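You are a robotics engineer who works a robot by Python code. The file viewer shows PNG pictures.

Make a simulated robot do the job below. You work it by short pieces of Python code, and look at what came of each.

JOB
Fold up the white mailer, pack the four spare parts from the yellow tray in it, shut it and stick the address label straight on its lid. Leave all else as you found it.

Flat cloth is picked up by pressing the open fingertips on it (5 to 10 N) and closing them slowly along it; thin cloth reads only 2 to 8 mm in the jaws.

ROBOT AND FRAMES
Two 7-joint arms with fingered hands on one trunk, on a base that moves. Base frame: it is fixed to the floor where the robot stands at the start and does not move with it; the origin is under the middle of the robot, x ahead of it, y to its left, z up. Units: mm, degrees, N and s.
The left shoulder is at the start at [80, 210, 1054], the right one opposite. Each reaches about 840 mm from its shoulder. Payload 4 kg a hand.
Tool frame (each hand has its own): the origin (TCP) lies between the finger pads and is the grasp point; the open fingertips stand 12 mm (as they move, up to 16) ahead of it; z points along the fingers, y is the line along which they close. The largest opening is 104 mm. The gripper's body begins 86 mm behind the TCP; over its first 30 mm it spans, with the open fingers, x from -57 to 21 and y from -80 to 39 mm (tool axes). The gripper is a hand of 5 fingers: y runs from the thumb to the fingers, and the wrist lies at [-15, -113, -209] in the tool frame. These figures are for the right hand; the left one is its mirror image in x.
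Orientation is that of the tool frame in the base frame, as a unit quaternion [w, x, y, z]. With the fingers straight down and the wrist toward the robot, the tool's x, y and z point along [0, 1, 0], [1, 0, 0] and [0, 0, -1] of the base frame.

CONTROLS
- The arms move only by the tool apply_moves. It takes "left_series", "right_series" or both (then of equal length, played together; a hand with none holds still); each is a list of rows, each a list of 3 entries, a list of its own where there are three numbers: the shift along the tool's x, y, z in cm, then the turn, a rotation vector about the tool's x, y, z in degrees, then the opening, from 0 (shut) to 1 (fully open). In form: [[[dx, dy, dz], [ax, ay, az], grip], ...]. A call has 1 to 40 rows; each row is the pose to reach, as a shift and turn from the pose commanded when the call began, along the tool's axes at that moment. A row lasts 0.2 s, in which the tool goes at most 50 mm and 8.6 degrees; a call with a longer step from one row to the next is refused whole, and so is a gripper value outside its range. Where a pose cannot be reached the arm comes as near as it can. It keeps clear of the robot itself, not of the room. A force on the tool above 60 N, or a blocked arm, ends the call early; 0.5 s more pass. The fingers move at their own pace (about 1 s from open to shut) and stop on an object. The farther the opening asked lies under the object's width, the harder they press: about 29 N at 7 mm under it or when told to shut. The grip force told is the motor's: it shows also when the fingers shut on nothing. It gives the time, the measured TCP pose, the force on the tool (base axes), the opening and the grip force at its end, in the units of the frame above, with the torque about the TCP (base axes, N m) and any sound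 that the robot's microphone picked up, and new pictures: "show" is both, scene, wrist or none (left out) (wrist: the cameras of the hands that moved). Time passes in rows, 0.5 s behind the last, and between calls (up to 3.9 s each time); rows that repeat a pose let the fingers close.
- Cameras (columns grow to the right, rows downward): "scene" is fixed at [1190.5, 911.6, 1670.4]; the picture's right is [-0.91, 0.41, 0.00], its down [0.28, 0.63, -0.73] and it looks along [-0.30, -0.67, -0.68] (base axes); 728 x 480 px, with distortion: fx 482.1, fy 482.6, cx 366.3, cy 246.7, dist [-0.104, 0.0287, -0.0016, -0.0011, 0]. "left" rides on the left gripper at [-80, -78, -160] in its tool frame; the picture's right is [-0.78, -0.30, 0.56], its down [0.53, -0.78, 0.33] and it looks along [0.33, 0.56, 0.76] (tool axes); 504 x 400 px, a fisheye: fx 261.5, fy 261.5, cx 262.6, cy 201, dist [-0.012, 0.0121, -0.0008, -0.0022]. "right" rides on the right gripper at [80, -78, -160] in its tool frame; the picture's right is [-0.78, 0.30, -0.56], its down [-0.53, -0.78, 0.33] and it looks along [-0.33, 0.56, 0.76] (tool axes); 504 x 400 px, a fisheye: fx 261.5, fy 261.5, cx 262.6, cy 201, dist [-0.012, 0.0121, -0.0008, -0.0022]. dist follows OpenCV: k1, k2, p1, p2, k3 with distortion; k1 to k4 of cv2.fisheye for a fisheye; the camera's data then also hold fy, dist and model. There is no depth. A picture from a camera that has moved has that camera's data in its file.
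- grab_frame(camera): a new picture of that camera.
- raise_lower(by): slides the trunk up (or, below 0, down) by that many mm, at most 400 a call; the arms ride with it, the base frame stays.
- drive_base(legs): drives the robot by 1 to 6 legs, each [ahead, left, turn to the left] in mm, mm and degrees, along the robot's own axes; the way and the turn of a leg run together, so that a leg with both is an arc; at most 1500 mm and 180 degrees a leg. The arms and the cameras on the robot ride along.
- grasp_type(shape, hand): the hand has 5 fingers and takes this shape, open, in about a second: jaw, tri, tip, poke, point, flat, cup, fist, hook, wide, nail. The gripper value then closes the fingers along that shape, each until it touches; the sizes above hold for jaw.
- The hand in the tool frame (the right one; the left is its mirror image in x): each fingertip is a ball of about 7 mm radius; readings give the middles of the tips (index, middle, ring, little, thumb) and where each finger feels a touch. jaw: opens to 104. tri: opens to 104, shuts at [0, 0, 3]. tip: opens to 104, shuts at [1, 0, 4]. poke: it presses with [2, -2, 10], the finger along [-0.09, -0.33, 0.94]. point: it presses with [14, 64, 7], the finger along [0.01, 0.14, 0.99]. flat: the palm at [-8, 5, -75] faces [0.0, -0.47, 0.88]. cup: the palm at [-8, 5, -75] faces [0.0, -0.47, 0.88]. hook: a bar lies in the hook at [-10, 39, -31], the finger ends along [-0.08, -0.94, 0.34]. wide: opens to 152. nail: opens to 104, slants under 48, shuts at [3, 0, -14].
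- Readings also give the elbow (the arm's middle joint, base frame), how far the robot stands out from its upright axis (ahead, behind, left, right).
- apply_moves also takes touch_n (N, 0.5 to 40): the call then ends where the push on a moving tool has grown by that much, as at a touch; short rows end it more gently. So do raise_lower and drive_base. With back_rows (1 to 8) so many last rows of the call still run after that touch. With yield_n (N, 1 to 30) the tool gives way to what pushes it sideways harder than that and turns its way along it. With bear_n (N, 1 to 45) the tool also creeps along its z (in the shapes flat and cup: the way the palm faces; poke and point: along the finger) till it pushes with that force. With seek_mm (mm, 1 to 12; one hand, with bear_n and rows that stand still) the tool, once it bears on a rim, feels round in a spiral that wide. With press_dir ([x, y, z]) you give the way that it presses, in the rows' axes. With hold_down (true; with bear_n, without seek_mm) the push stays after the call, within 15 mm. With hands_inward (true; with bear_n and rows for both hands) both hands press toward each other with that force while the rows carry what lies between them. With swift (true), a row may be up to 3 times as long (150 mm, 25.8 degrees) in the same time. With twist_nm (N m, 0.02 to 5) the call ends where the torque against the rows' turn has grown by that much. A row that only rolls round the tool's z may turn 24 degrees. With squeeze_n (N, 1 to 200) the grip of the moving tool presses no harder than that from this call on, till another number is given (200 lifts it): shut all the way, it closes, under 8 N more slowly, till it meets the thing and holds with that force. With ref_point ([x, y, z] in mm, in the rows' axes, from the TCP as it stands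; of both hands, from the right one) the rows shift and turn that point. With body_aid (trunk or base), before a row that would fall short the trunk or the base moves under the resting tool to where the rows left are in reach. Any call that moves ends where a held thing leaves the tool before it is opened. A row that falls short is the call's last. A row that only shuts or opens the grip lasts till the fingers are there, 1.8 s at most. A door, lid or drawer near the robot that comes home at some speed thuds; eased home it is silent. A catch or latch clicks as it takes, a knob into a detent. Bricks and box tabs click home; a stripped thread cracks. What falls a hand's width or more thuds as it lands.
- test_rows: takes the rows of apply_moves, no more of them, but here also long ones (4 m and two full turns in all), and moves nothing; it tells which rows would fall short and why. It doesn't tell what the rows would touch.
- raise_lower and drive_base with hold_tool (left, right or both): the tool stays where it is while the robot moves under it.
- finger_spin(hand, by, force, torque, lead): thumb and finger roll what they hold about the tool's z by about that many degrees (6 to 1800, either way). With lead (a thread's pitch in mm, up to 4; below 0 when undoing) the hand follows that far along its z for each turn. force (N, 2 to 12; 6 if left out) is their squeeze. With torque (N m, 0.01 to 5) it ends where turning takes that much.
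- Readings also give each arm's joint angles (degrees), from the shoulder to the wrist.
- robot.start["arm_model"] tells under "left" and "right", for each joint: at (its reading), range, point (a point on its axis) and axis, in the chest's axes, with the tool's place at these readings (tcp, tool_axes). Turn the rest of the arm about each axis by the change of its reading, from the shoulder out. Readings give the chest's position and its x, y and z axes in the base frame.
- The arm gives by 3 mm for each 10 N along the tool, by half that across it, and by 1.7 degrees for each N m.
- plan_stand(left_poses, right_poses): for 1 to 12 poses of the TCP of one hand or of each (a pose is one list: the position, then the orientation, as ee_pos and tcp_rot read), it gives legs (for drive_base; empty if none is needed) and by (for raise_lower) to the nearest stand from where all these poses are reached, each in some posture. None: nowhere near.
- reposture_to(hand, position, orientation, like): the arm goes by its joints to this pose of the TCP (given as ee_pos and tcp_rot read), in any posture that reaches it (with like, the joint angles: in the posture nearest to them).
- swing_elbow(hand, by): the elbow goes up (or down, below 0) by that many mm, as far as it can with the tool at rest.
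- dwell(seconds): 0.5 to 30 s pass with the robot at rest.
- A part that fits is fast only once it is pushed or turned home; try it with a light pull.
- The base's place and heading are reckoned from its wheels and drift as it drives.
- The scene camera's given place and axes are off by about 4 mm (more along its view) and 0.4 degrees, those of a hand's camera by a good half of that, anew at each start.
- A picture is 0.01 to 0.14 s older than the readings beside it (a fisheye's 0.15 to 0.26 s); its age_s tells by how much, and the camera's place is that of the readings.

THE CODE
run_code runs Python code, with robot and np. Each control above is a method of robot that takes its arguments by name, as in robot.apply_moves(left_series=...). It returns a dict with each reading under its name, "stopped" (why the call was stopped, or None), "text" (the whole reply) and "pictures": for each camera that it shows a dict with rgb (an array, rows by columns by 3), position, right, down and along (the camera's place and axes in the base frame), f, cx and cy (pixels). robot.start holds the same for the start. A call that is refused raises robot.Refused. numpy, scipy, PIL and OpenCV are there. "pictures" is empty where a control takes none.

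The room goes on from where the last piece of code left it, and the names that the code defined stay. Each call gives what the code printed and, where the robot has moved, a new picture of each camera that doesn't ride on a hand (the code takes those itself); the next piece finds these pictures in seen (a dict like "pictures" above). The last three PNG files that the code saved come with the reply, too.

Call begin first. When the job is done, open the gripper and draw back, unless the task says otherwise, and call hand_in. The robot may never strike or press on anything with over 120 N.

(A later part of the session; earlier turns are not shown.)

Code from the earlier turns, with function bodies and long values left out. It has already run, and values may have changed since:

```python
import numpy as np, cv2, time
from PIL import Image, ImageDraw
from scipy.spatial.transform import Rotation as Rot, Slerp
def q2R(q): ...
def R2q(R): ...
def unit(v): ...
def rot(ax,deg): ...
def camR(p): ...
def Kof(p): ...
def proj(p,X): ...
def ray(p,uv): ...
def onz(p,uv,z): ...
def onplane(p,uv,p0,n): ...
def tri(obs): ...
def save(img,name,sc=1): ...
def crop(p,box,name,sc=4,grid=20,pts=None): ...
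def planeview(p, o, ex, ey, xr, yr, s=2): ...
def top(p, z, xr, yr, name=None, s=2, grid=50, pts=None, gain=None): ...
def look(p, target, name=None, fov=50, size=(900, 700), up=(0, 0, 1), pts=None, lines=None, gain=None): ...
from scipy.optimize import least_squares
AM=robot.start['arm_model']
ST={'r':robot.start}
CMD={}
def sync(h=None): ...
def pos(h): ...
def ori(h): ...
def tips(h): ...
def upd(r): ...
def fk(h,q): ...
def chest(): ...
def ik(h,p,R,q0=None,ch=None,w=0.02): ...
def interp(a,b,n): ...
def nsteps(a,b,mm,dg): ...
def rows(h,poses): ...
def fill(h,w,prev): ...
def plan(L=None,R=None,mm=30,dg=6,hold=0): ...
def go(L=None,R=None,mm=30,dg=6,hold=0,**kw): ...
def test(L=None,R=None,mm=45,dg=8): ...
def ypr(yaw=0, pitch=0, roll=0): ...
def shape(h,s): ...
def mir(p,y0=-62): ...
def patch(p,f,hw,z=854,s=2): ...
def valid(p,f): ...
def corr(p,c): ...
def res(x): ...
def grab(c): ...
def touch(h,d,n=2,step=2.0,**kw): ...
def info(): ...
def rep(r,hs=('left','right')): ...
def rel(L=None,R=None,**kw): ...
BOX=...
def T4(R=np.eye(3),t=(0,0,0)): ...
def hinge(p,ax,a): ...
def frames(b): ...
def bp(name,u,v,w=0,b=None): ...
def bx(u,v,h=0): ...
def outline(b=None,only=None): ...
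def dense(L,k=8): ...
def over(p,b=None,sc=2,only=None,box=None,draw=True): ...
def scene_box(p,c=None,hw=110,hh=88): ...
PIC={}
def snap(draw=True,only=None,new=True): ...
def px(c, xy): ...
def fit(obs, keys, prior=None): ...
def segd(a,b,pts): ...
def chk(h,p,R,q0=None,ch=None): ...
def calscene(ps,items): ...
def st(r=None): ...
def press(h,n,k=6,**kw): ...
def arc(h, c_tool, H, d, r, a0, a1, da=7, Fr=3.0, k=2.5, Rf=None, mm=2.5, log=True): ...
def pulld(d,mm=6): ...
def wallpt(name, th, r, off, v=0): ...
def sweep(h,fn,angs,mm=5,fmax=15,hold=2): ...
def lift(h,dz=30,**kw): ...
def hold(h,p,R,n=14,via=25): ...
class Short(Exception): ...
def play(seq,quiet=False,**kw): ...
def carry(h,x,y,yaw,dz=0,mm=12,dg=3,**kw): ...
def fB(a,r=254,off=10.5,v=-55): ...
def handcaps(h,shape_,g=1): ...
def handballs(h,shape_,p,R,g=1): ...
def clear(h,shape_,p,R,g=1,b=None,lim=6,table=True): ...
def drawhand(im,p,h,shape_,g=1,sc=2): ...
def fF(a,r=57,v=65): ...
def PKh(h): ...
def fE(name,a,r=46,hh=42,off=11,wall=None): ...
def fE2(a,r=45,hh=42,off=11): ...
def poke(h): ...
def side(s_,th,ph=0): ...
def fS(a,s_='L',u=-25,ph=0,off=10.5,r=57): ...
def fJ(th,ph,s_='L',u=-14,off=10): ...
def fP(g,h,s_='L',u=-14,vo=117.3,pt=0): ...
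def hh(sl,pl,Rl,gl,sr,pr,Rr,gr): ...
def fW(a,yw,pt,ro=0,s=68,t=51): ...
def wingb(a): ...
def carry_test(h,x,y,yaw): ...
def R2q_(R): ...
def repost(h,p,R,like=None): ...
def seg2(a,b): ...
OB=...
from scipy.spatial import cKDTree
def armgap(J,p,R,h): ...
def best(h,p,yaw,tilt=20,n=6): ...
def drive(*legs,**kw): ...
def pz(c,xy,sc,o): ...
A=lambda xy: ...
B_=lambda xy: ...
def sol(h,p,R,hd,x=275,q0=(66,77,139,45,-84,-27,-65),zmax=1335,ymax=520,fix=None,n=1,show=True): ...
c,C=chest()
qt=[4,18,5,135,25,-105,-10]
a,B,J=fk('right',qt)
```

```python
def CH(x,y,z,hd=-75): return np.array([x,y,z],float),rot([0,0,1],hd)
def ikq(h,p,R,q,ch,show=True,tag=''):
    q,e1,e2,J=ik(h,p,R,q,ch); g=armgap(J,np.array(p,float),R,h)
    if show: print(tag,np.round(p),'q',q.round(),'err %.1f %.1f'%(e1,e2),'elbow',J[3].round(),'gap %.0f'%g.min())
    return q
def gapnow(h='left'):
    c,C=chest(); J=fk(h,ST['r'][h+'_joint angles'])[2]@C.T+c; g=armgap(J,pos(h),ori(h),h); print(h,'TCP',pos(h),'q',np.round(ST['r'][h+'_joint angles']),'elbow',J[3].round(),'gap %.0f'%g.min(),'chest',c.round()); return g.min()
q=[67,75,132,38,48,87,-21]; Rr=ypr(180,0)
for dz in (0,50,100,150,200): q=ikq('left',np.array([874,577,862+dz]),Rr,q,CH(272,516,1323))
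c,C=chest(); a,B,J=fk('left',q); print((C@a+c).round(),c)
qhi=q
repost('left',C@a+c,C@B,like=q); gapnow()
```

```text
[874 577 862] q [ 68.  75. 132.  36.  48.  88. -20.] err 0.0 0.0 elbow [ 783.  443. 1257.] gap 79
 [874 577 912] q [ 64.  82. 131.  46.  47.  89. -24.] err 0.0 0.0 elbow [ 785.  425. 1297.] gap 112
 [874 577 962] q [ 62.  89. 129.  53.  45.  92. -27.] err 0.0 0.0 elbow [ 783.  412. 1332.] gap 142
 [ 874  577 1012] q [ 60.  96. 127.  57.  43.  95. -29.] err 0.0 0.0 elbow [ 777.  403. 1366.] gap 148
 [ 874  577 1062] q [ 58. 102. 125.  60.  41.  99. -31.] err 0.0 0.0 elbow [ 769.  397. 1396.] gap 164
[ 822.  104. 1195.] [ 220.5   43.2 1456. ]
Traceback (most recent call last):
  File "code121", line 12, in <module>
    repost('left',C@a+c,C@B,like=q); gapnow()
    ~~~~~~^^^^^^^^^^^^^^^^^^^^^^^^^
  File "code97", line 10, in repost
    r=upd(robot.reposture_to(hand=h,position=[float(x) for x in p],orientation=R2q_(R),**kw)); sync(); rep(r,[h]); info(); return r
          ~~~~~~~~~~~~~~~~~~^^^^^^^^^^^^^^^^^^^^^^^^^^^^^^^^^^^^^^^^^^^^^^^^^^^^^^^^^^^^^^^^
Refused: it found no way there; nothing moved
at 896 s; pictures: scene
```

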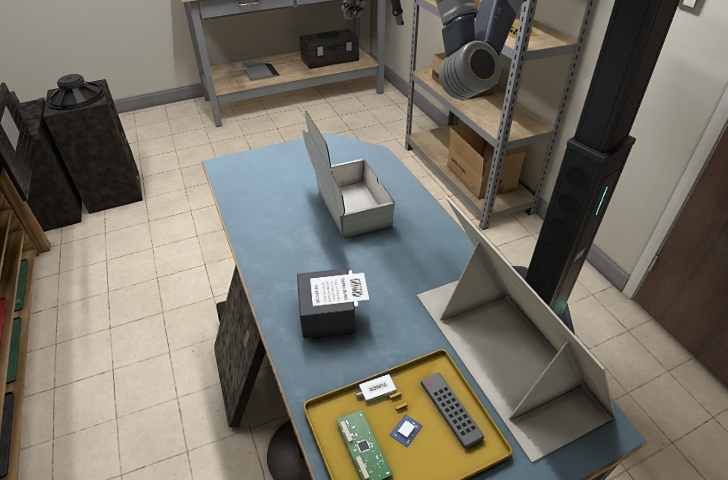

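```python
sync()
G=[('remote0',(874,577,862),ypr(0,-22)),('remote180',(874,577,862),ypr(180,0)),('pcb',(1046,576,861),ypr(0,0)),('pcb-10',(1046,576,861),ypr(0,-10)),('mod118',(965,578,845),ypr(118)),('mod-62',(965,578,845),ypr(-62)),('tun90',(977,481,862),ypr(90)),('tun-90',(977,481,862),ypr(-90)),('tun0',(977,481,862),ypr(0))]
for name,p,R in G:
    print(name); sol('left',p,R,-75,x=260,q0=(66,77,-125,45,84,-40,0),ymax=900,zmax=1400,n=4)
```

```text
remote0
  -75 [  75.   79. -137.   65. -100.   39.  -99.  791. 1359.] cost 119 err 0 0 gap 40 (array([ 780.,  785., 1319.]), array([ 849.,  592., 1099.]))
  -75 [  75.   79. -137.   65.   80.  -39.   81.  791. 1359.] cost 119 err 0 0 gap 40 (array([ 780.,  785., 1319.]), array([ 849.,  592., 1099.]))
remote180
  -75 [  84.   79. -136.   37.  -44.   89.   18.  628. 1299.] cost 24 err 0 0 gap 73 (array([ 773.,  669., 1254.]), array([ 987.,  562., 1072.]))
  -75 [  80.   80. -135.   38.  138.  -90. -158.  665. 1287.] cost 32 err 0 0 gap 72 (array([ 778.,  685., 1249.]), array([ 987.,  562., 1072.]))
pcb
  -75 [  79.   75. -134.   45. -120.   29.  -98.  732. 1340.] cost 27 err 0 0 gap 68 (array([ 774.,  744., 1275.]), array([ 933.,  591., 1071.]))
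  -75 [  79.   75. -134.   45.   60.  -29.   82.  732. 1340.] cost 27 err 0 0 gap 68 (array([ 774.,  744., 1275.]), array([ 933.,  591., 1070.]))
pcb-10
  -75 [  82.   75. -130.   38.   90.  -32.   47.  692. 1337.] cost 8 err 0 0 gap 81 (array([ 771.,  721., 1270.]), array([ 971.,  591., 1087.]))
  -75 [  82.   75. -130.   38.  -90.   32. -133.  691. 1337.] cost 8 err 0 0 gap 81 (array([ 771.,  721., 1270.]), array([ 971.,  591., 1087.]))
mod118
  -75 [  85.   83. -143.   36.  -72.   84.  -37.  507. 1254.] cost 73 err 0 0 gap 62 (array([ 776.,  550., 1235.]), array([1004.,  471., 1055.]))
  -75 [  72.   88. -124.   56.   92.  -88. -168.  715. 1205.] cost 12340 err 15 25 gap 35 (array([ 783.,  694., 1205.]), array([ 917.,  470., 1056.]))
mod-62
  -75 [  82.   84. -103.   62.   98.  -39.  -10.  900. 1153.] cost 3 err 0 0 gap 85 (array([ 777.,  936., 1129.]), array([ 925.,  685., 1054.]))
  -75 [  77.   64. -143.   33. -160.  -20. -102.  796. 1400.] cost 310 err 1 3 gap 53 (array([ 759.,  797., 1283.]), array([ 914.,  693., 1048.]))
tun90
  -75 [  81.   74. -133.   38.  -97.   74.  -45.  472. 1337.] cost 45 err 0 0 gap 51 (array([ 771.,  496., 1266.]), array([ 962.,  368., 1072.]))
  -75 [  81.   74. -133.   38.   83.  -74.  135.  472. 1336.] cost 46 err 0 0 gap 51 (array([ 771.,  496., 1266.]), array([ 962.,  368., 1072.]))
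tun-90
  -75 [  87.   76. -127.   36.  158.  -52.  -94.  650. 1296.] cost 62 err 0 0 gap 62 (array([ 767.,  706., 1238.]), array([ 991.,  594., 1072.]))
  -75 [  66.   62. -143.   15. -160.  -44. -113.  767. 1377.] cost 2676 err 3 11 gap 53 (array([ 754.,  716., 1252.]), array([ 959.,  625., 1052.]))
tun0
  -75 [  76.   81. -139.   63. -132.   37.  -74.  679. 1331.] cost 109 err 0 0 gap 43 (array([ 781.,  677., 1297.]), array([ 865.,  496., 1072.]))
  -75 [  76.   80. -139.   63.   48.  -37.  106.  678. 1331.] cost 110 err 0 0 gap 43 (array([ 781.,  676., 1297.]), array([ 865.,  496., 1072.]))
at 896 s; pictures: none, as the robot has not moved
```

```python
q=[79,75,-134,45,60,-29,82]; Rp=ypr(0,0)
for dz in (0,50,100,150,210): q=ikq('left',np.array([1046,576,861+dz]),Rp,q,CH(260,732,1340))
c,C=chest(); a,B,J=fk('left',q); print((C@a+c).round(),c)
try: repost('left',C@a+c,C@B,like=q)
except Exception as e: print(e)
gapnow()
```

```text
[1046  576  861] q [  79.   75. -134.   45.   60.  -29.   82.] err 0.0 0.0 elbow [ 774.  745. 1274.] gap 68
 [1046  576  911] q [  82.   82. -133.   54.   62.  -33.   82.] err 0.0 0.0 elbow [ 778.  761. 1314.] gap 97
 [1046  576  961] q [  84.   89. -131.   61.   66.  -36.   79.] err 0.0 0.0 elbow [ 776.  774. 1350.] gap 125
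 [1046  576 1011] q [  86.   96. -128.   66.   71.  -39.   75.] err 0.0 0.0 elbow [ 771.  785. 1383.] gap 154
 [1046  576 1071] q [  88.  103. -124.   70.   77.  -44.   70.] err 0.0 0.0 elbow [ 761.  796. 1418.] gap 190
[1006. -113. 1187.] [ 220.5   43.2 1456. ]
t=901.7 L p=[1005.8, -113.1, 1186.8] F=[-0.8, 0.3, 0.1] open=102.8 gf=0.0
left elbow [722.4, 120.0, 1519.4] q [90.7, 100.1, -119.0, 70.4, 72.8, -46.8, 69.5] tips [[1059.9, -119.0, 1182.7], [947.4, -112.9, 1184.5]]
right elbow [-212.7, -198.7, 1338.2] q [77.0, 66.6, -86.4, 135.7, 48.2, -64.2, 39.4] tips [[214.3, -435.0, 1282.1], [145.1, -343.0, 1253.6]]
left TCP [1005.8 -113.1 1186.8] q [  91.  100. -119.   70.   73.  -47.   70.] elbow [ 721.  120. 1520.] gap 390 chest [ 221.   44. 1458.]
at 902 s; pictures: scene
```

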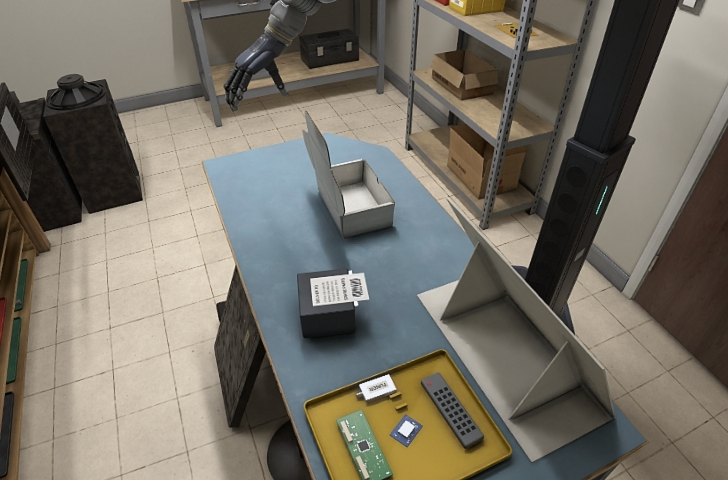

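```python
def chto(x,y,**kw):
    # drive so that the chest is at x,y; heading kept
    c,C=chest(); hd=ST['r']['robot x, y, heading'][2]; d=rot([0,0,1],-hd)@np.array([x-c[0],y-c[1],0]); return drive([d[0],d[1],0],**kw)
chto(225,380); PD1=grab('left')
chto(235,720); gapnow(); PT1=grab('left')
over(PD1,draw=False).save('a.png'); over(PT1,draw=False).save('b.png')
top(PT1,860,(780,1150),(400,740),'c.png',s=2.5)
```

```text
[228.5, 384.9, -75.1] [489.0, 270.0, 796.0, 557.0] None None
[235.3, 724.1, -75.3] [483.0, 270.0, 797.0, 555.0] None None
left TCP [1021.4  566.6 1186.7] q [  91.  100. -119.   70.   73.  -47.   70.] elbow [ 738.  802. 1521.] gap 251 chest [ 237.  728. 1459.]
at 909 s; pictures: scene, a.png, b.png, c.png
```

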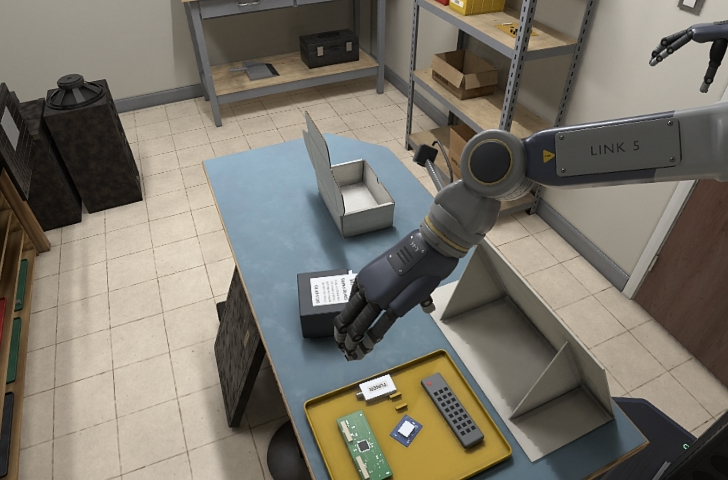

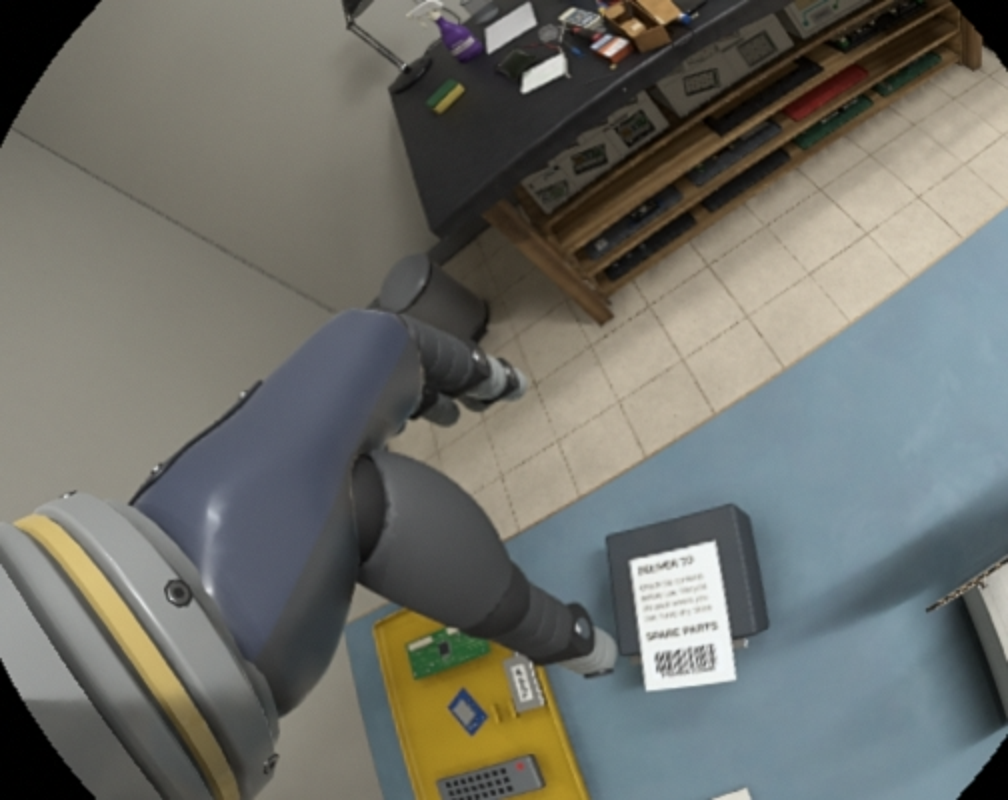

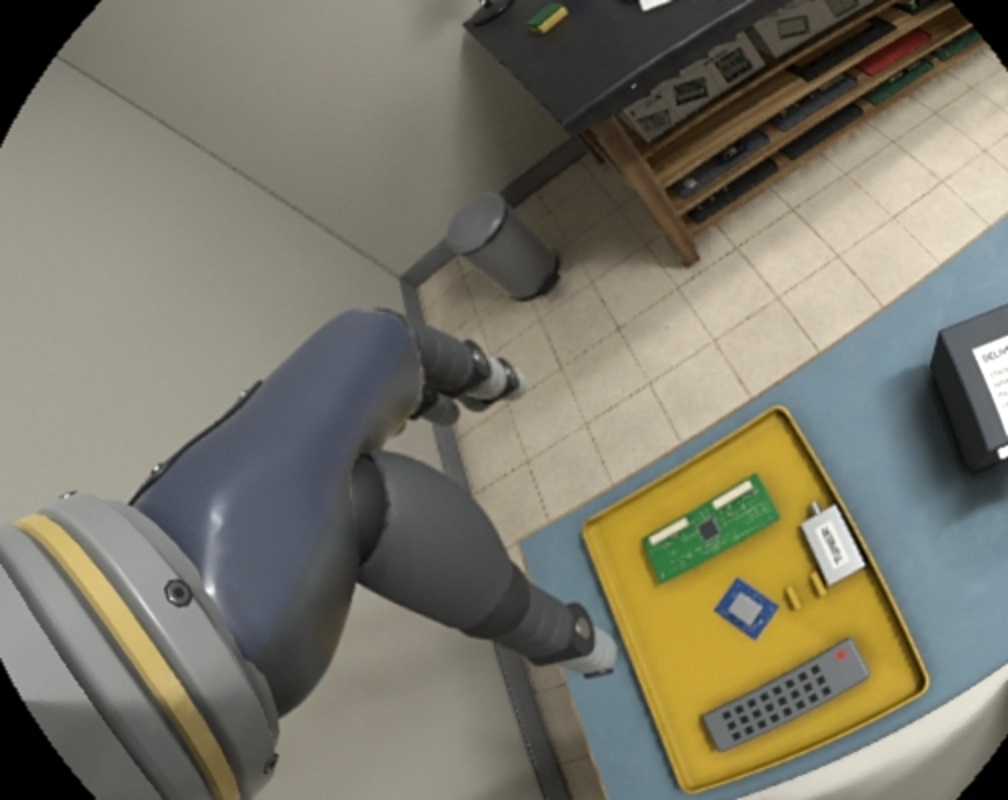

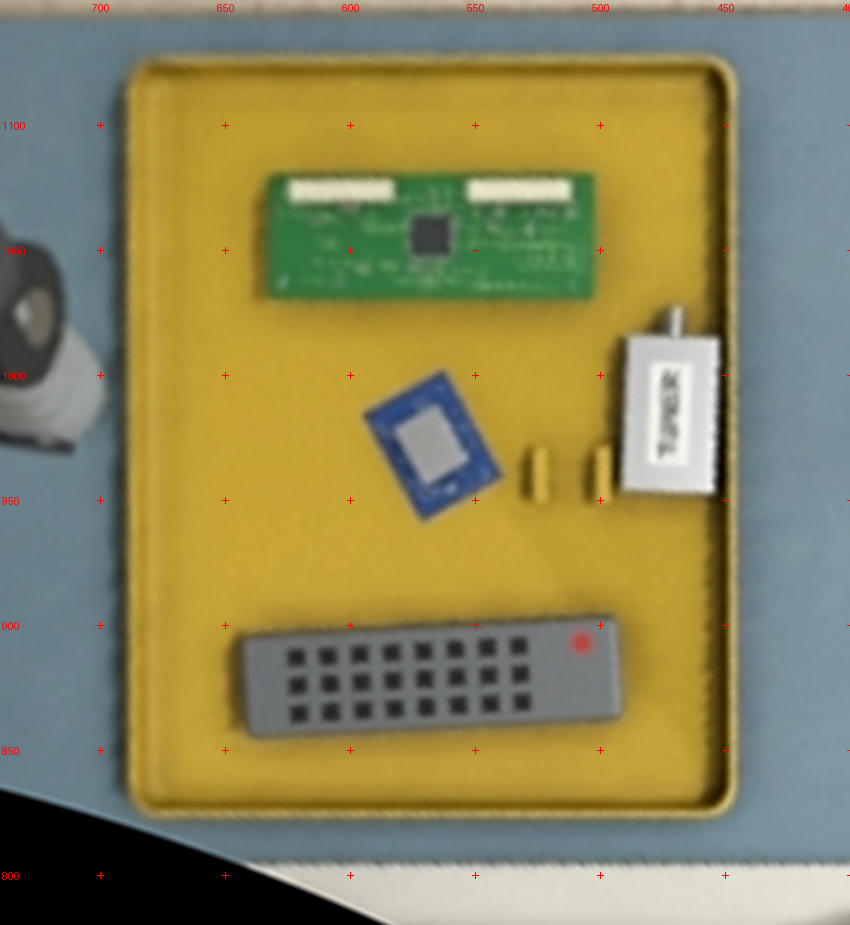

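```python
OB[:,0]+=8; OB[:,1]-=6; KT=cKDTree(OB)
chto(258,728)
go(L=[(np.array([1040,560,1090.]),Rp,.75)],mm=20,hold=1,quiet=True); gapnow()
go(L=[(np.array([1040,560,990.]),Rp)],mm=20,hold=2,quiet=True); gapnow()
upd(robot.raise_lower(by=-50.)); sync(); gapnow()
PT2=grab('left')
rel(L=[0,80,0],hold=3,quiet=True); gapnow(); PT3=grab('left')
over(PT2,draw=False).save('a.png'); over(PT3,draw=False).save('b.png')
A1=top(PT2,860,(840,1110),(430,660),s=2.4); A2=top(PT3,860,(840,1110),(430,660),s=2.4)
Image.fromarray(np.hstack([np.array(A1),np.array(A2)])).save('c.png')
```

```text
[255.1, 725.8, -74.9] [487.0, 270.0, 798.0, 554.0] None None
left TCP [1038.7  559.2 1091.8] q [  87.   89. -124.   64.   62.  -41.   77.] elbow [ 771.  781. 1460.] gap 195 chest [ 258.  725. 1456.]
left TCP [1038.6  560.6  992. ] q [  82.   73. -124.   49.   52.  -35.   79.] elbow [ 766.  757. 1381.] gap 131 chest [ 257.  725. 1456.]
left TCP [1039.2  560.6  943.4] q [  82.   74. -124.   49.   52.  -34.   80.] elbow [ 766.  757. 1335.] gap 102 chest [ 257.  725. 1409.]
left TCP [1038.5  639.4  941.3] q [  94.   75. -127.   54.   51.  -29.   76.] elbow [ 752.  813. 1342.] gap 100 chest [ 257.  726. 1409.]
at 919 s; pictures: scene, a.png, b.png, c.png
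```

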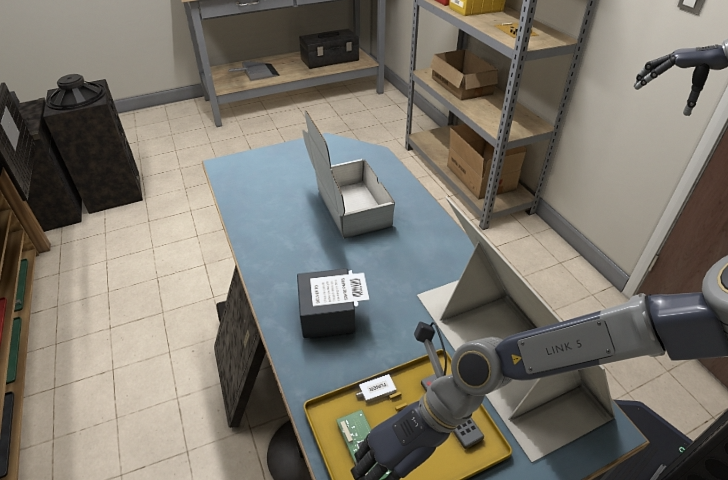

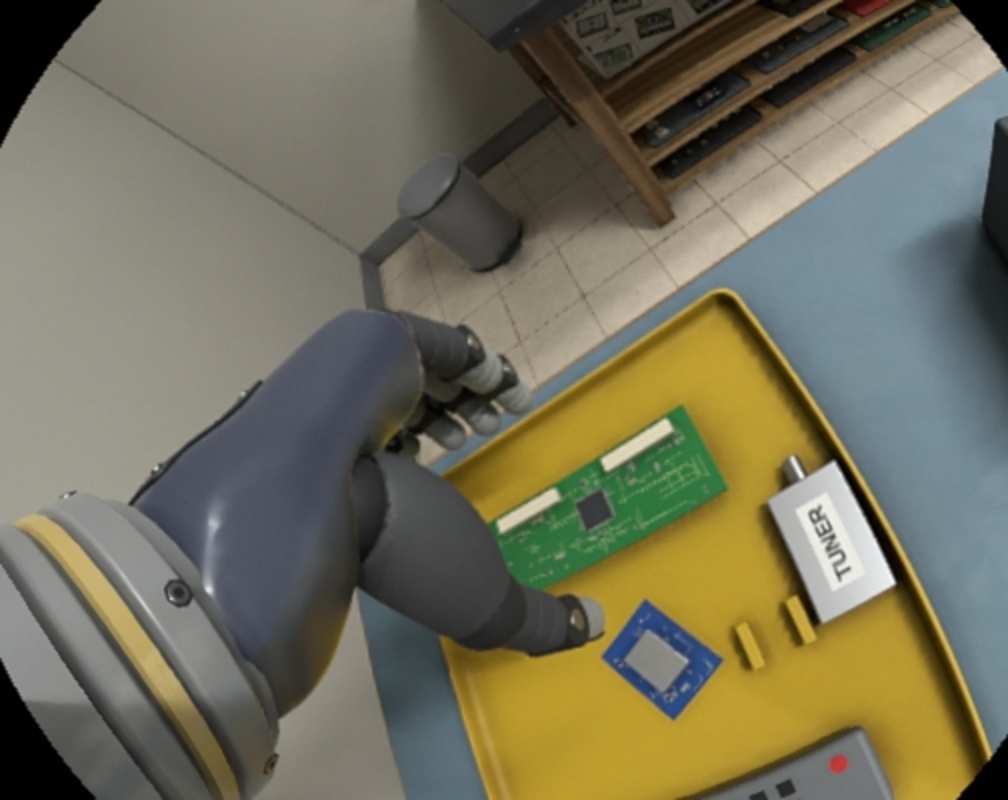

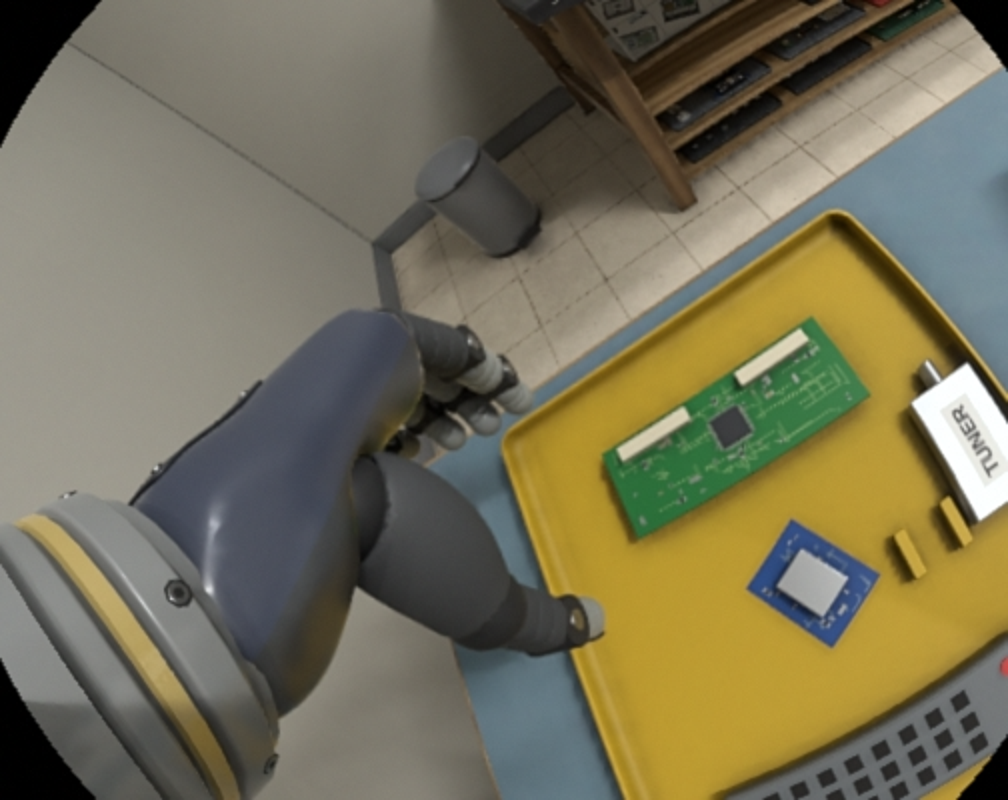

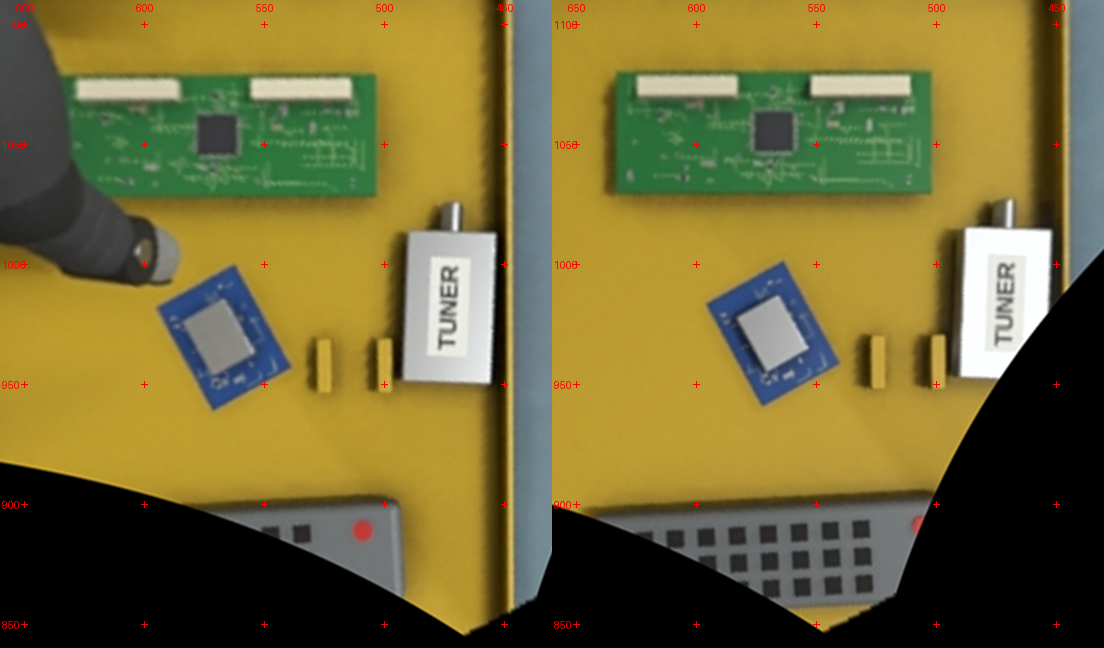

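```python
def pp(p,xy): return p,np.array(xy)/2-.5
for n,a,b in [('pcb far right',(683,405),(813,317)),('pcb near right',(727,488),(871,395)),('mod top',(645,600),(792,519)),('mod left',(601,656),(747,588)),('mod near',(674,719),(833,647)),('mod right',(724,660),(881,574)),('tun far left',(772,500),(911,404)),('tun far right',(836,461),(969,363)),('tun near left',(821,622),(978,520)),('tray corner',(722,290),(835,210))]:
    X,e=tri([pp(PT2,a),pp(PT3,b)]); print(n,X.round(1),e)
go(L=[(np.array([1030,560,990.]),Rp,1)],mm=20,hold=2,quiet=True); shape('left','tip'); go(L=[(None,None,.78)],hold=3,quiet=True); print(ST['r']['left_fingertips']); gapnow()
for ro in (0,10,-10): sol('left',(982,483,863),ypr(2,-3,ro),-75,x=258,q0=ST['r']['left_joint angles'],ymax=900,zmax=1400)
```

```text
pcb far right [1077.   503.   864.5] [0.5, 0.5]
pcb near right [1027.8  503.2  865.4] [0.3, 0.3]
mod top [1000.8  563.6  857.6] [0.8, 0.9]
mod left [983.3 595.9 857.7] [0.5, 0.6]
mod near [940.2 572.1 857.1] [0.7, 0.8]
mod right [957.9 539.5 856.3] [0.9, 1.0]
tun far left [1014.2  487.8  858.4] [1.1, 1.1]
tun far right [1012.   453.7  864.4] [0.7, 0.7]
tun near left [953.6 492.  866.1] [0.8, 0.8]
tray corner [1120.1  452.9  866.2] [0.6, 0.6]
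[[-0.4, 46.6, 3.8], [8.4, -3.7, -46.1], [23.7, -6.9, -55.4], [36.5, -9.2, -62.1], [0.0, -47.3, 2.6]]
left TCP [1029.7  558.8  988.7] q [  86.   81. -124.   60.   53.  -39.   81.] elbow [ 769.  777. 1369.] gap 122 chest [ 257.  726. 1407.]
  -75 [  77.   79. -138.   59.   55.  -35.   98.  667. 1341.] cost 94 err 0 0 gap 46 (array([ 777.,  670., 1300.]), array([ 880.,  494., 1078.]))
  -75 [  77.   79. -138.   58.   56.  -43.   91.  628. 1344.] cost 100 err 0 0 gap 47 (array([ 777.,  632., 1300.]), array([ 882.,  458., 1078.]))
  -75 [  77.   80. -139.   60.   52.  -27.  108.  702. 1334.] cost 104 err 0 0 gap 43 (array([ 778.,  705., 1296.]), array([ 879.,  530., 1073.]))
at 924 s; pictures: scene
```

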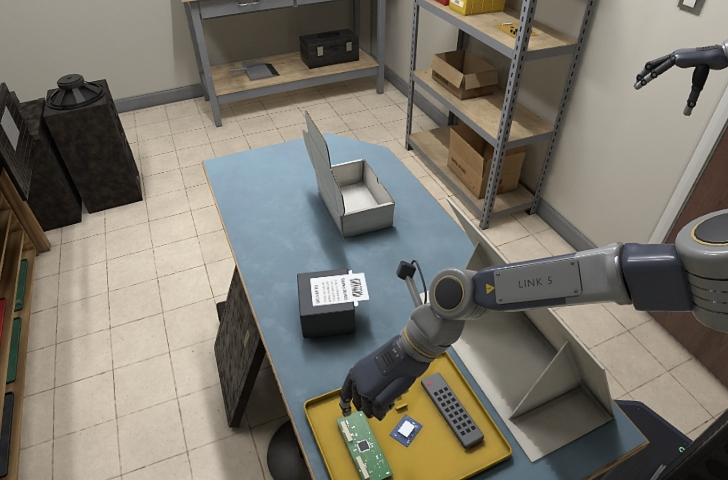

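```python
chto(258,668)
Rt=ypr(1,-3,0); Pt=np.array([982,484,863.])
q=ST['r']['left_joint angles']; c,C=chest()
q=ikq('left',Pt+[0,0,75],Rt,q,(c,C)); 
go(L=[(Pt+[0,0,75],Rt,.72)],mm=15,hold=2,quiet=True); gapnow()
def elbow_to(h,dz):
    g=CMD[h][2]; p,R=CMD[h][:2]; r=upd(robot.swing_elbow(hand=h,by=float(dz))); sync(h); CMD[h][2]=g; return r
if ST['r']['left_joint angles'][2]>-134: elbow_to('left',25); gapnow()
def cam(name='a.png',pts=None,c='left'):
    PIC[c]=grab(c); im=over(PIC[c],draw=False); d=ImageDraw.Draw(im)
    if pts is not None:
        for u,v in (proj(PIC[c],np.array(pts,float))+.5)*2: d.ellipse([u-2,v-2,u+2,v+2],fill=(255,0,0))
    im.save(name); return PIC[c]
p=cam(); top(p,865,(920,1050),(430,540),'b.png',s=6,grid=10,pts=tips('left')[[0,4]])
crop(grab('scene'),(400,230,700,450),'c.png',sc=3)
```

```text
[251.0, 672.6, -75.2] [490.0, 270.0, 762.0, 557.0] None None
 [982. 484. 938.] q [  84.   75. -125.   61.   47.  -42.   89.] err 0.0 0.0 elbow [ 766.  705. 1339.] gap 70
left TCP [981.4 486.3 938. ] q [  85.   75. -125.   62.   46.  -42.   90.] elbow [ 767.  711. 1340.] gap 70 chest [ 258.  668. 1406.]
left TCP [982.  485.7 938.4] q [  80.   80. -135.   63.   52.  -37.   97.] elbow [ 775.  689. 1365.] gap 68 chest [ 257.  668. 1402.]
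at 932 s; pictures: scene, a.png, b.png, c.png
```

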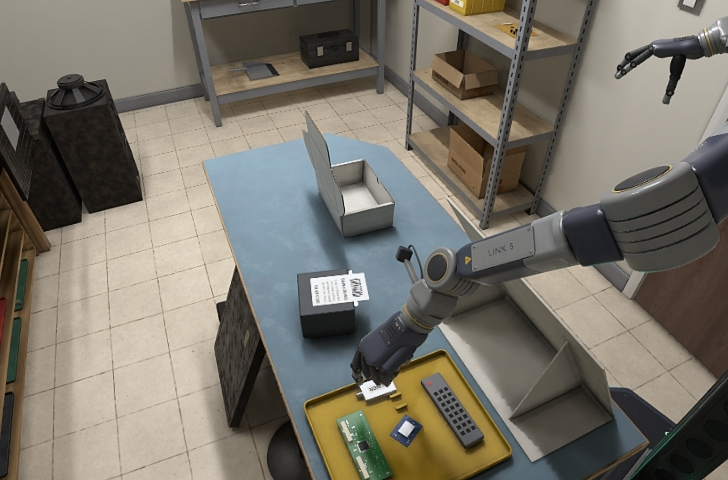

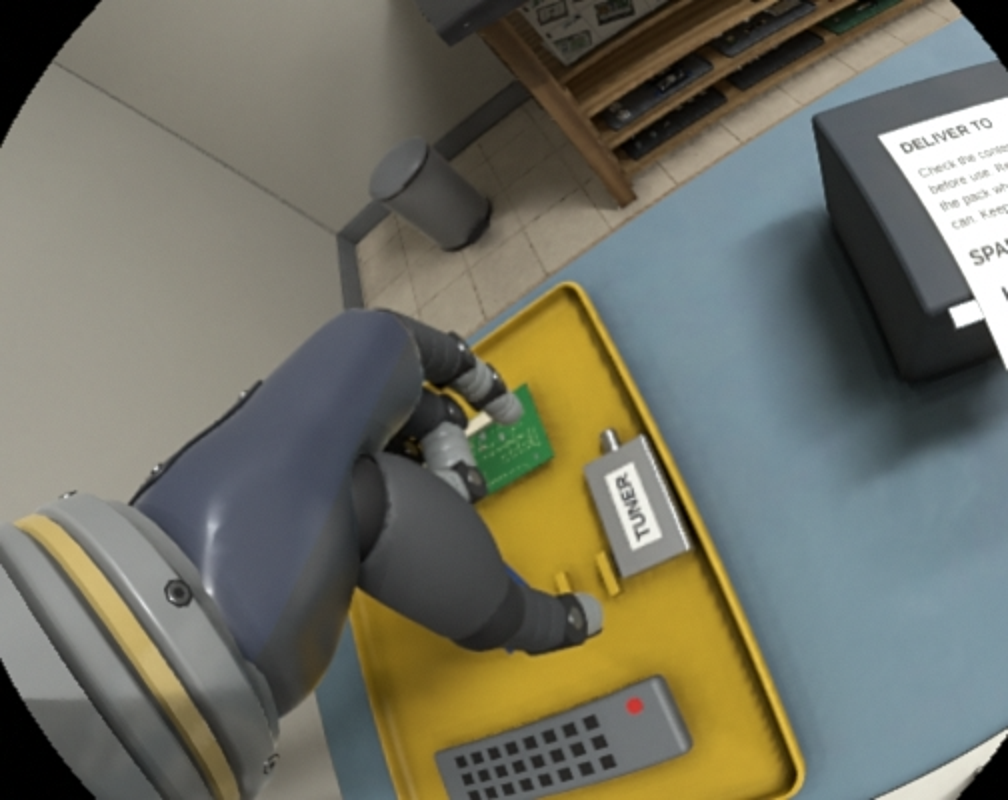

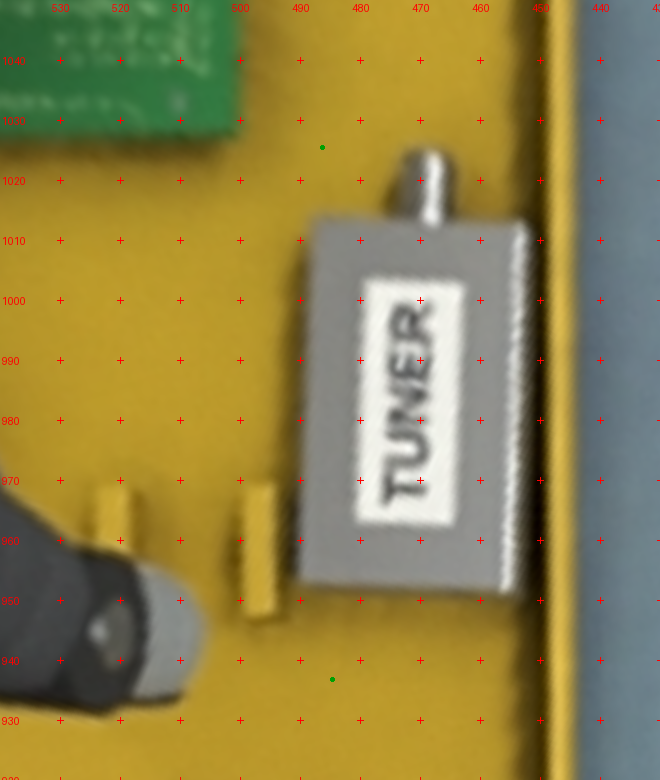

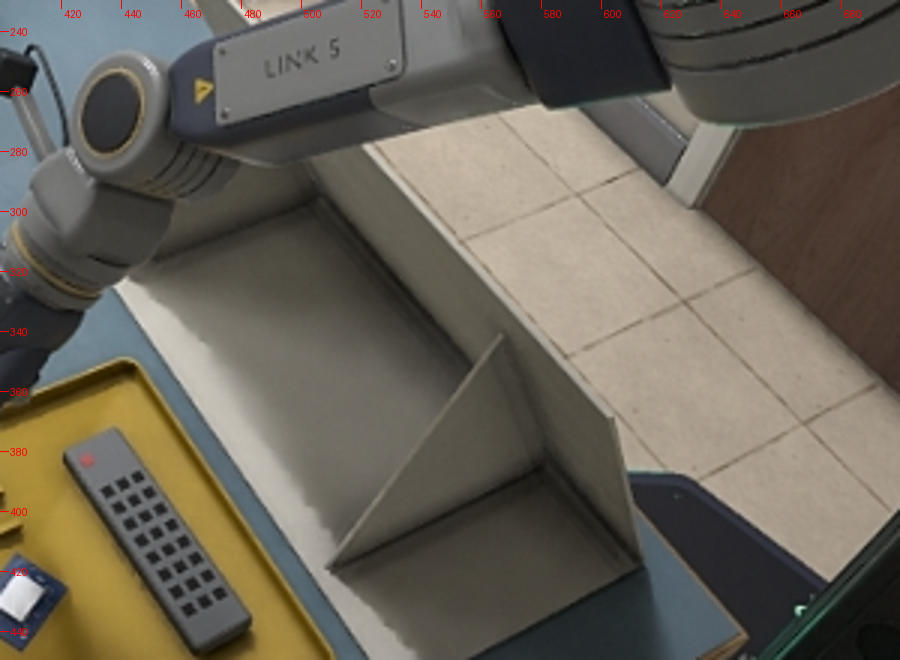

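```python
Rt=ypr(-1,0.5,0)
go(L=[(np.array([983,482.3,938.]),Rt,.72)],mm=5,hold=2,quiet=True); gapnow()
def trunk(dz,**kw):
    r=upd(robot.raise_lower(by=float(dz),**kw)); sync(); 
    if r['stopped']: print(r['stopped'])
    return r
trunk(-55,touch_n=4); gapnow()
go(L=[(np.array([983,482.3,880.]),Rt)],mm=5,hold=2,quiet=True)
p=cam(); top(p,865,(920,1050),(430,540),'b.png',s=6,grid=10,pts=tips('left')[[0,4]]); gapnow(); print(tips('left')[[0,4]])
```

```text
left TCP [982.5 482.4 938.1] q [  81.   80. -135.   65.   44.  -37.  102.] elbow [ 774.  691. 1364.] gap 57 chest [ 257.  668. 1404.]
left TCP [982.6 483.3 883.5] q [  81.   78. -134.   64.   43.  -38.  102.] elbow [ 773.  693. 1307.] gap 41 chest [ 257.  669. 1354.]
left TCP [982.1 482.1 879.3] q [  82.   77. -132.   63.   42.  -38.  100.] elbow [ 771.  696. 1298.] gap 39 chest [ 257.  669. 1354.]
[[1025.8  481.2  875.3]
 [ 936.9  482.7  875.7]]
at 939 s; pictures: scene, a.png, b.png
```

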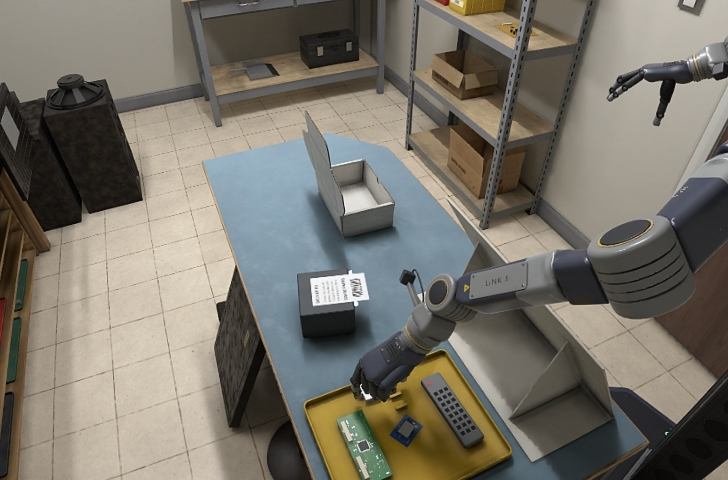

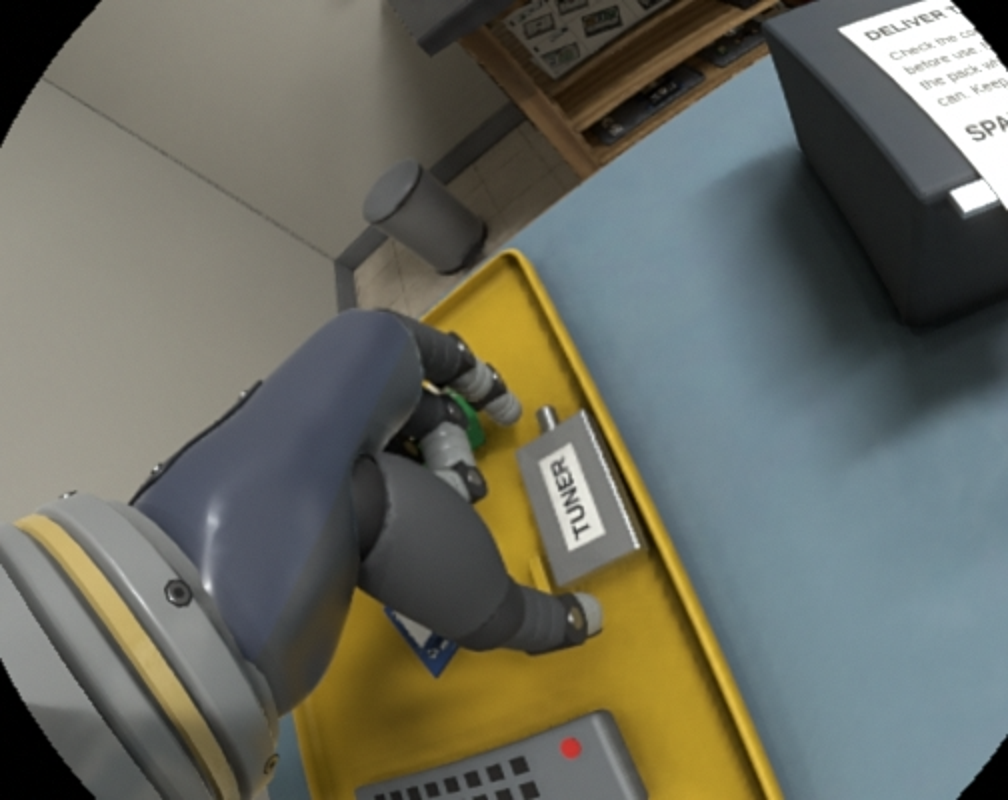

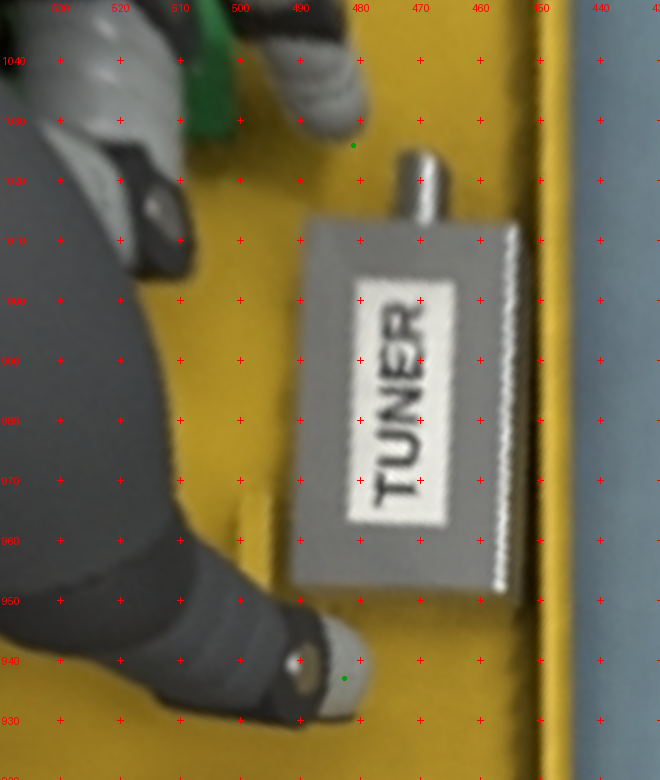

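```python
r=go(L=[(np.array([983.3,482.8,860.]),Rt)],mm=1.5,touch_n=2.0); gapnow(); print(tips('left')[[0,4]])
go(L=[(CMD['left'][0]+[0,0,0.8],)],hold=1,quiet=True)
go(L=[(None,None,.62)],hold=2,quiet=True,squeeze_n=14)
r=go(L=[(None,None,0)],hold=6,squeeze_n=14); print(tips('left')[[0,4]])
r=rel(L=[0,1,25],mm=4,hold=3)
cam(); crop(grab('scene'),(320,330,440,430),'c.png',sc=7)
```

```text
t=944.2 STOP: stopped in row 13 (left hand): the force on the tool changed by as much as was asked; the commanded pose now l
L p=[983.4, 481.3, 865.4] F=[-0.5, 0.6, -0.1] open=72.5 gf=0.1
left TCP [983.4 481.3 865.4] q [  84.   71. -126.   60.   38.  -40.   95.] elbow [ 763.  707. 1266.] gap 29 chest [ 258.  668. 1351.]
[[1027.1  480.4  861.4]
 [ 937.3  481.3  862.3]]
t=948.5 L p=[984.2, 481.7, 865.4] F=[-0.09, 0.34, 0.24]m open=56.1 gf=13.9
  left_touch: [[0.1, 31.2, 3.6], None, None, None, [-0.6, -31.2, 3.5]]
[[1020.2  481.   861.7]
 [ 948.3  481.6  862. ]]
t=950.6 L p=[985.5, 483.8, 890.3] F=[0.24, -0.1, -0.65]m open=56.1 gf=13.6
  left_touch: [[-0.4, 30.7, 4.2], None, None, None, [0.8, -30.8, 2.6]]
at 951 s; pictures: scene, a.png, c.png
```

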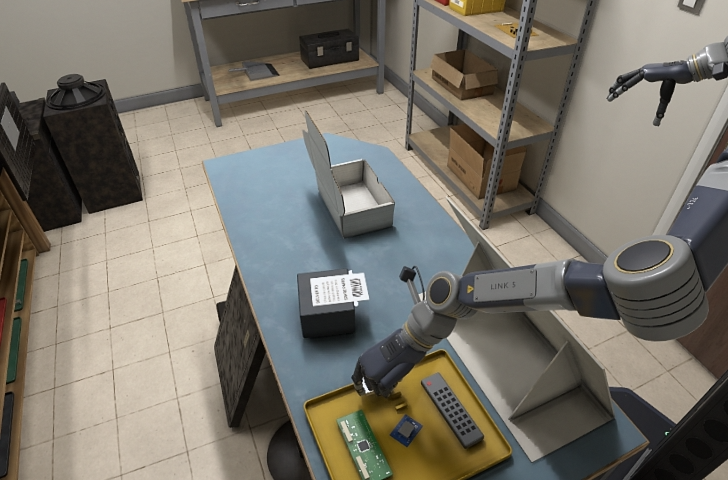

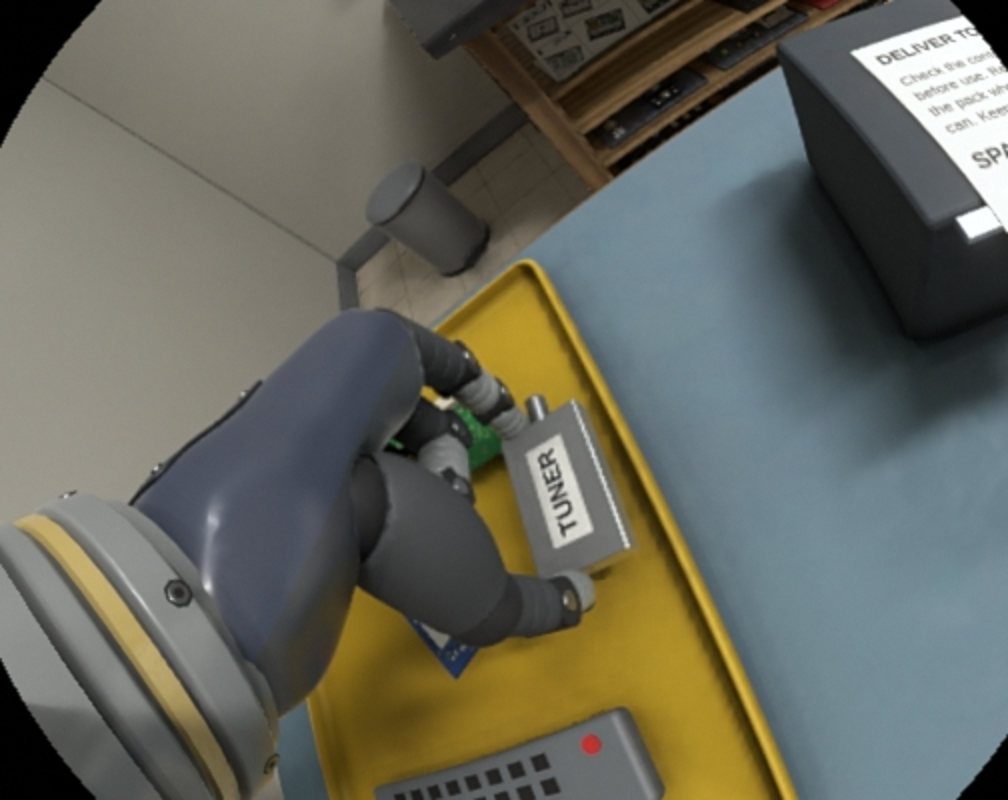

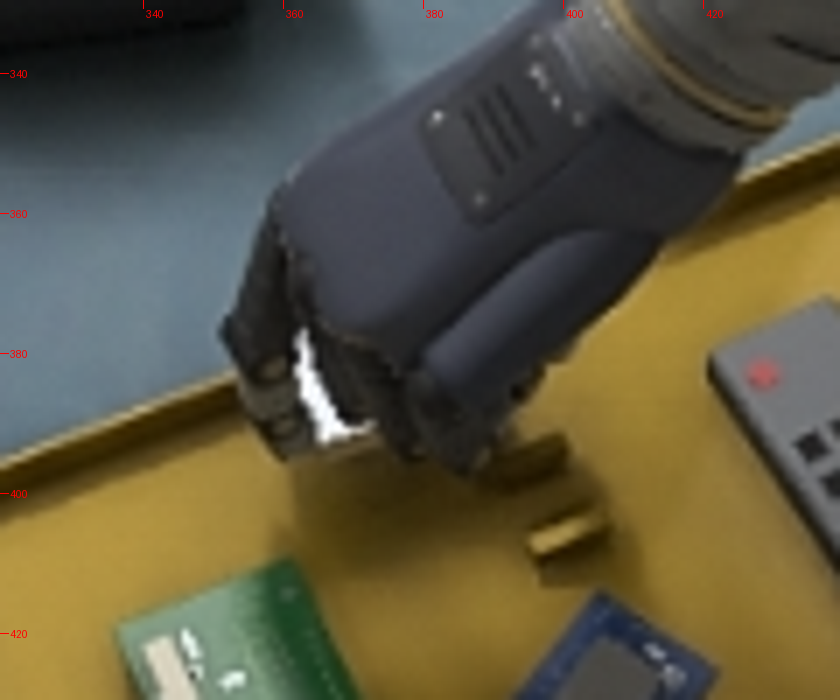

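```python
def trunk_to(z,**kw): return trunk(z-chest()[0][2],**kw)
trunk_to(1452); gapnow()
go(L=[(np.array([1000,484,1175.]),)],mm=20,hold=1); gapnow()
chto(230,60); gapnow()
Rpl=ypr(BOX['yaw']-90,0); Ppl=bx(0,-33,12)
print(clear('left','tip',Ppl,Rpl,.62,lim=15))
q=ST['r']['left_joint angles']; c,C=chest()
W=[(np.array([900,-90,1175.]),ypr(-45,0)),(Ppl+[-20,0,310],Rpl),(Ppl+[-10,0,200],Rpl)]
for w in W: q=ikq('left',*w,q,(c,C))
ikq('left',Ppl,Rpl,q,(c-[0,0,190],C))
test(L=W); cam()
```

```text
left TCP [984.9 483.1 991.4] q [  86.   75. -125.   64.   40.  -42.   94.] elbow [ 764.  717. 1385.] gap 84 chest [ 257.  669. 1453.]
t=957.2 L p=[998.1, 483.1, 1174.8] F=[0.1, 0.2, 0.9] open=55.1 gf=13.8
  left_touch: [[1.0, 30.4, 3.5], None, None, None, [-0.4, -31.8, 3.1]]
left TCP [ 998.1  483.1 1174.8] q [  92.   98. -115.   80.   63.  -53.   79.] elbow [ 758.  750. 1505.] gap 221 chest [ 258.  668. 1452.]
[227.9, 61.7, -75.2] [487.0, 270.0, 723.0, 556.0] None None
left TCP [ 970.7 -124.5 1174.7] q [  92.   98. -115.   80.   63.  -53.   79.] elbow [ 731.  141. 1505.] gap 366 chest [ 230.   62. 1452.]
i2-base:1 t2-base:1 i2-table:3 t2-table:3 i0-IR:8 i1-IR:9 i2-IR:13
 [ 900.  -90. 1175.] q [ 107.  107. -124.   92.  100.  -21.   12.] err 0.2 0.1 elbow [ 685.  203. 1552.] gap 352
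 [ 785.  -88. 1175.] q [ 107.  114. -131.   98.  164.  -33.  -83.] err 2.6 1.7 elbow [ 673.  194. 1587.] gap 339
 [ 795.  -88. 1065.] q [ 105.   95. -136.   88.  159.  -27.  -91.] err 0.0 0.0 elbow [ 704.  200. 1492.] gap 267
 [805. -88. 865.] q [ 104.   93. -136.   84.  159.  -28.  -92.] err 0.0 0.0 elbow [ 707.  197. 1291.] gap 143
every row is in reach
left fingertips at the last pose, as now bent (base frame): [[793.0, -123.0, 1060.0], [805.0, -86.0, 1122.0], [821.0, -85.0, 1130.0], [833.0, -84.0, 1134.0], [797.0, -52.0, 1061.0]]
at 962 s; pictures: scene, a.png
```

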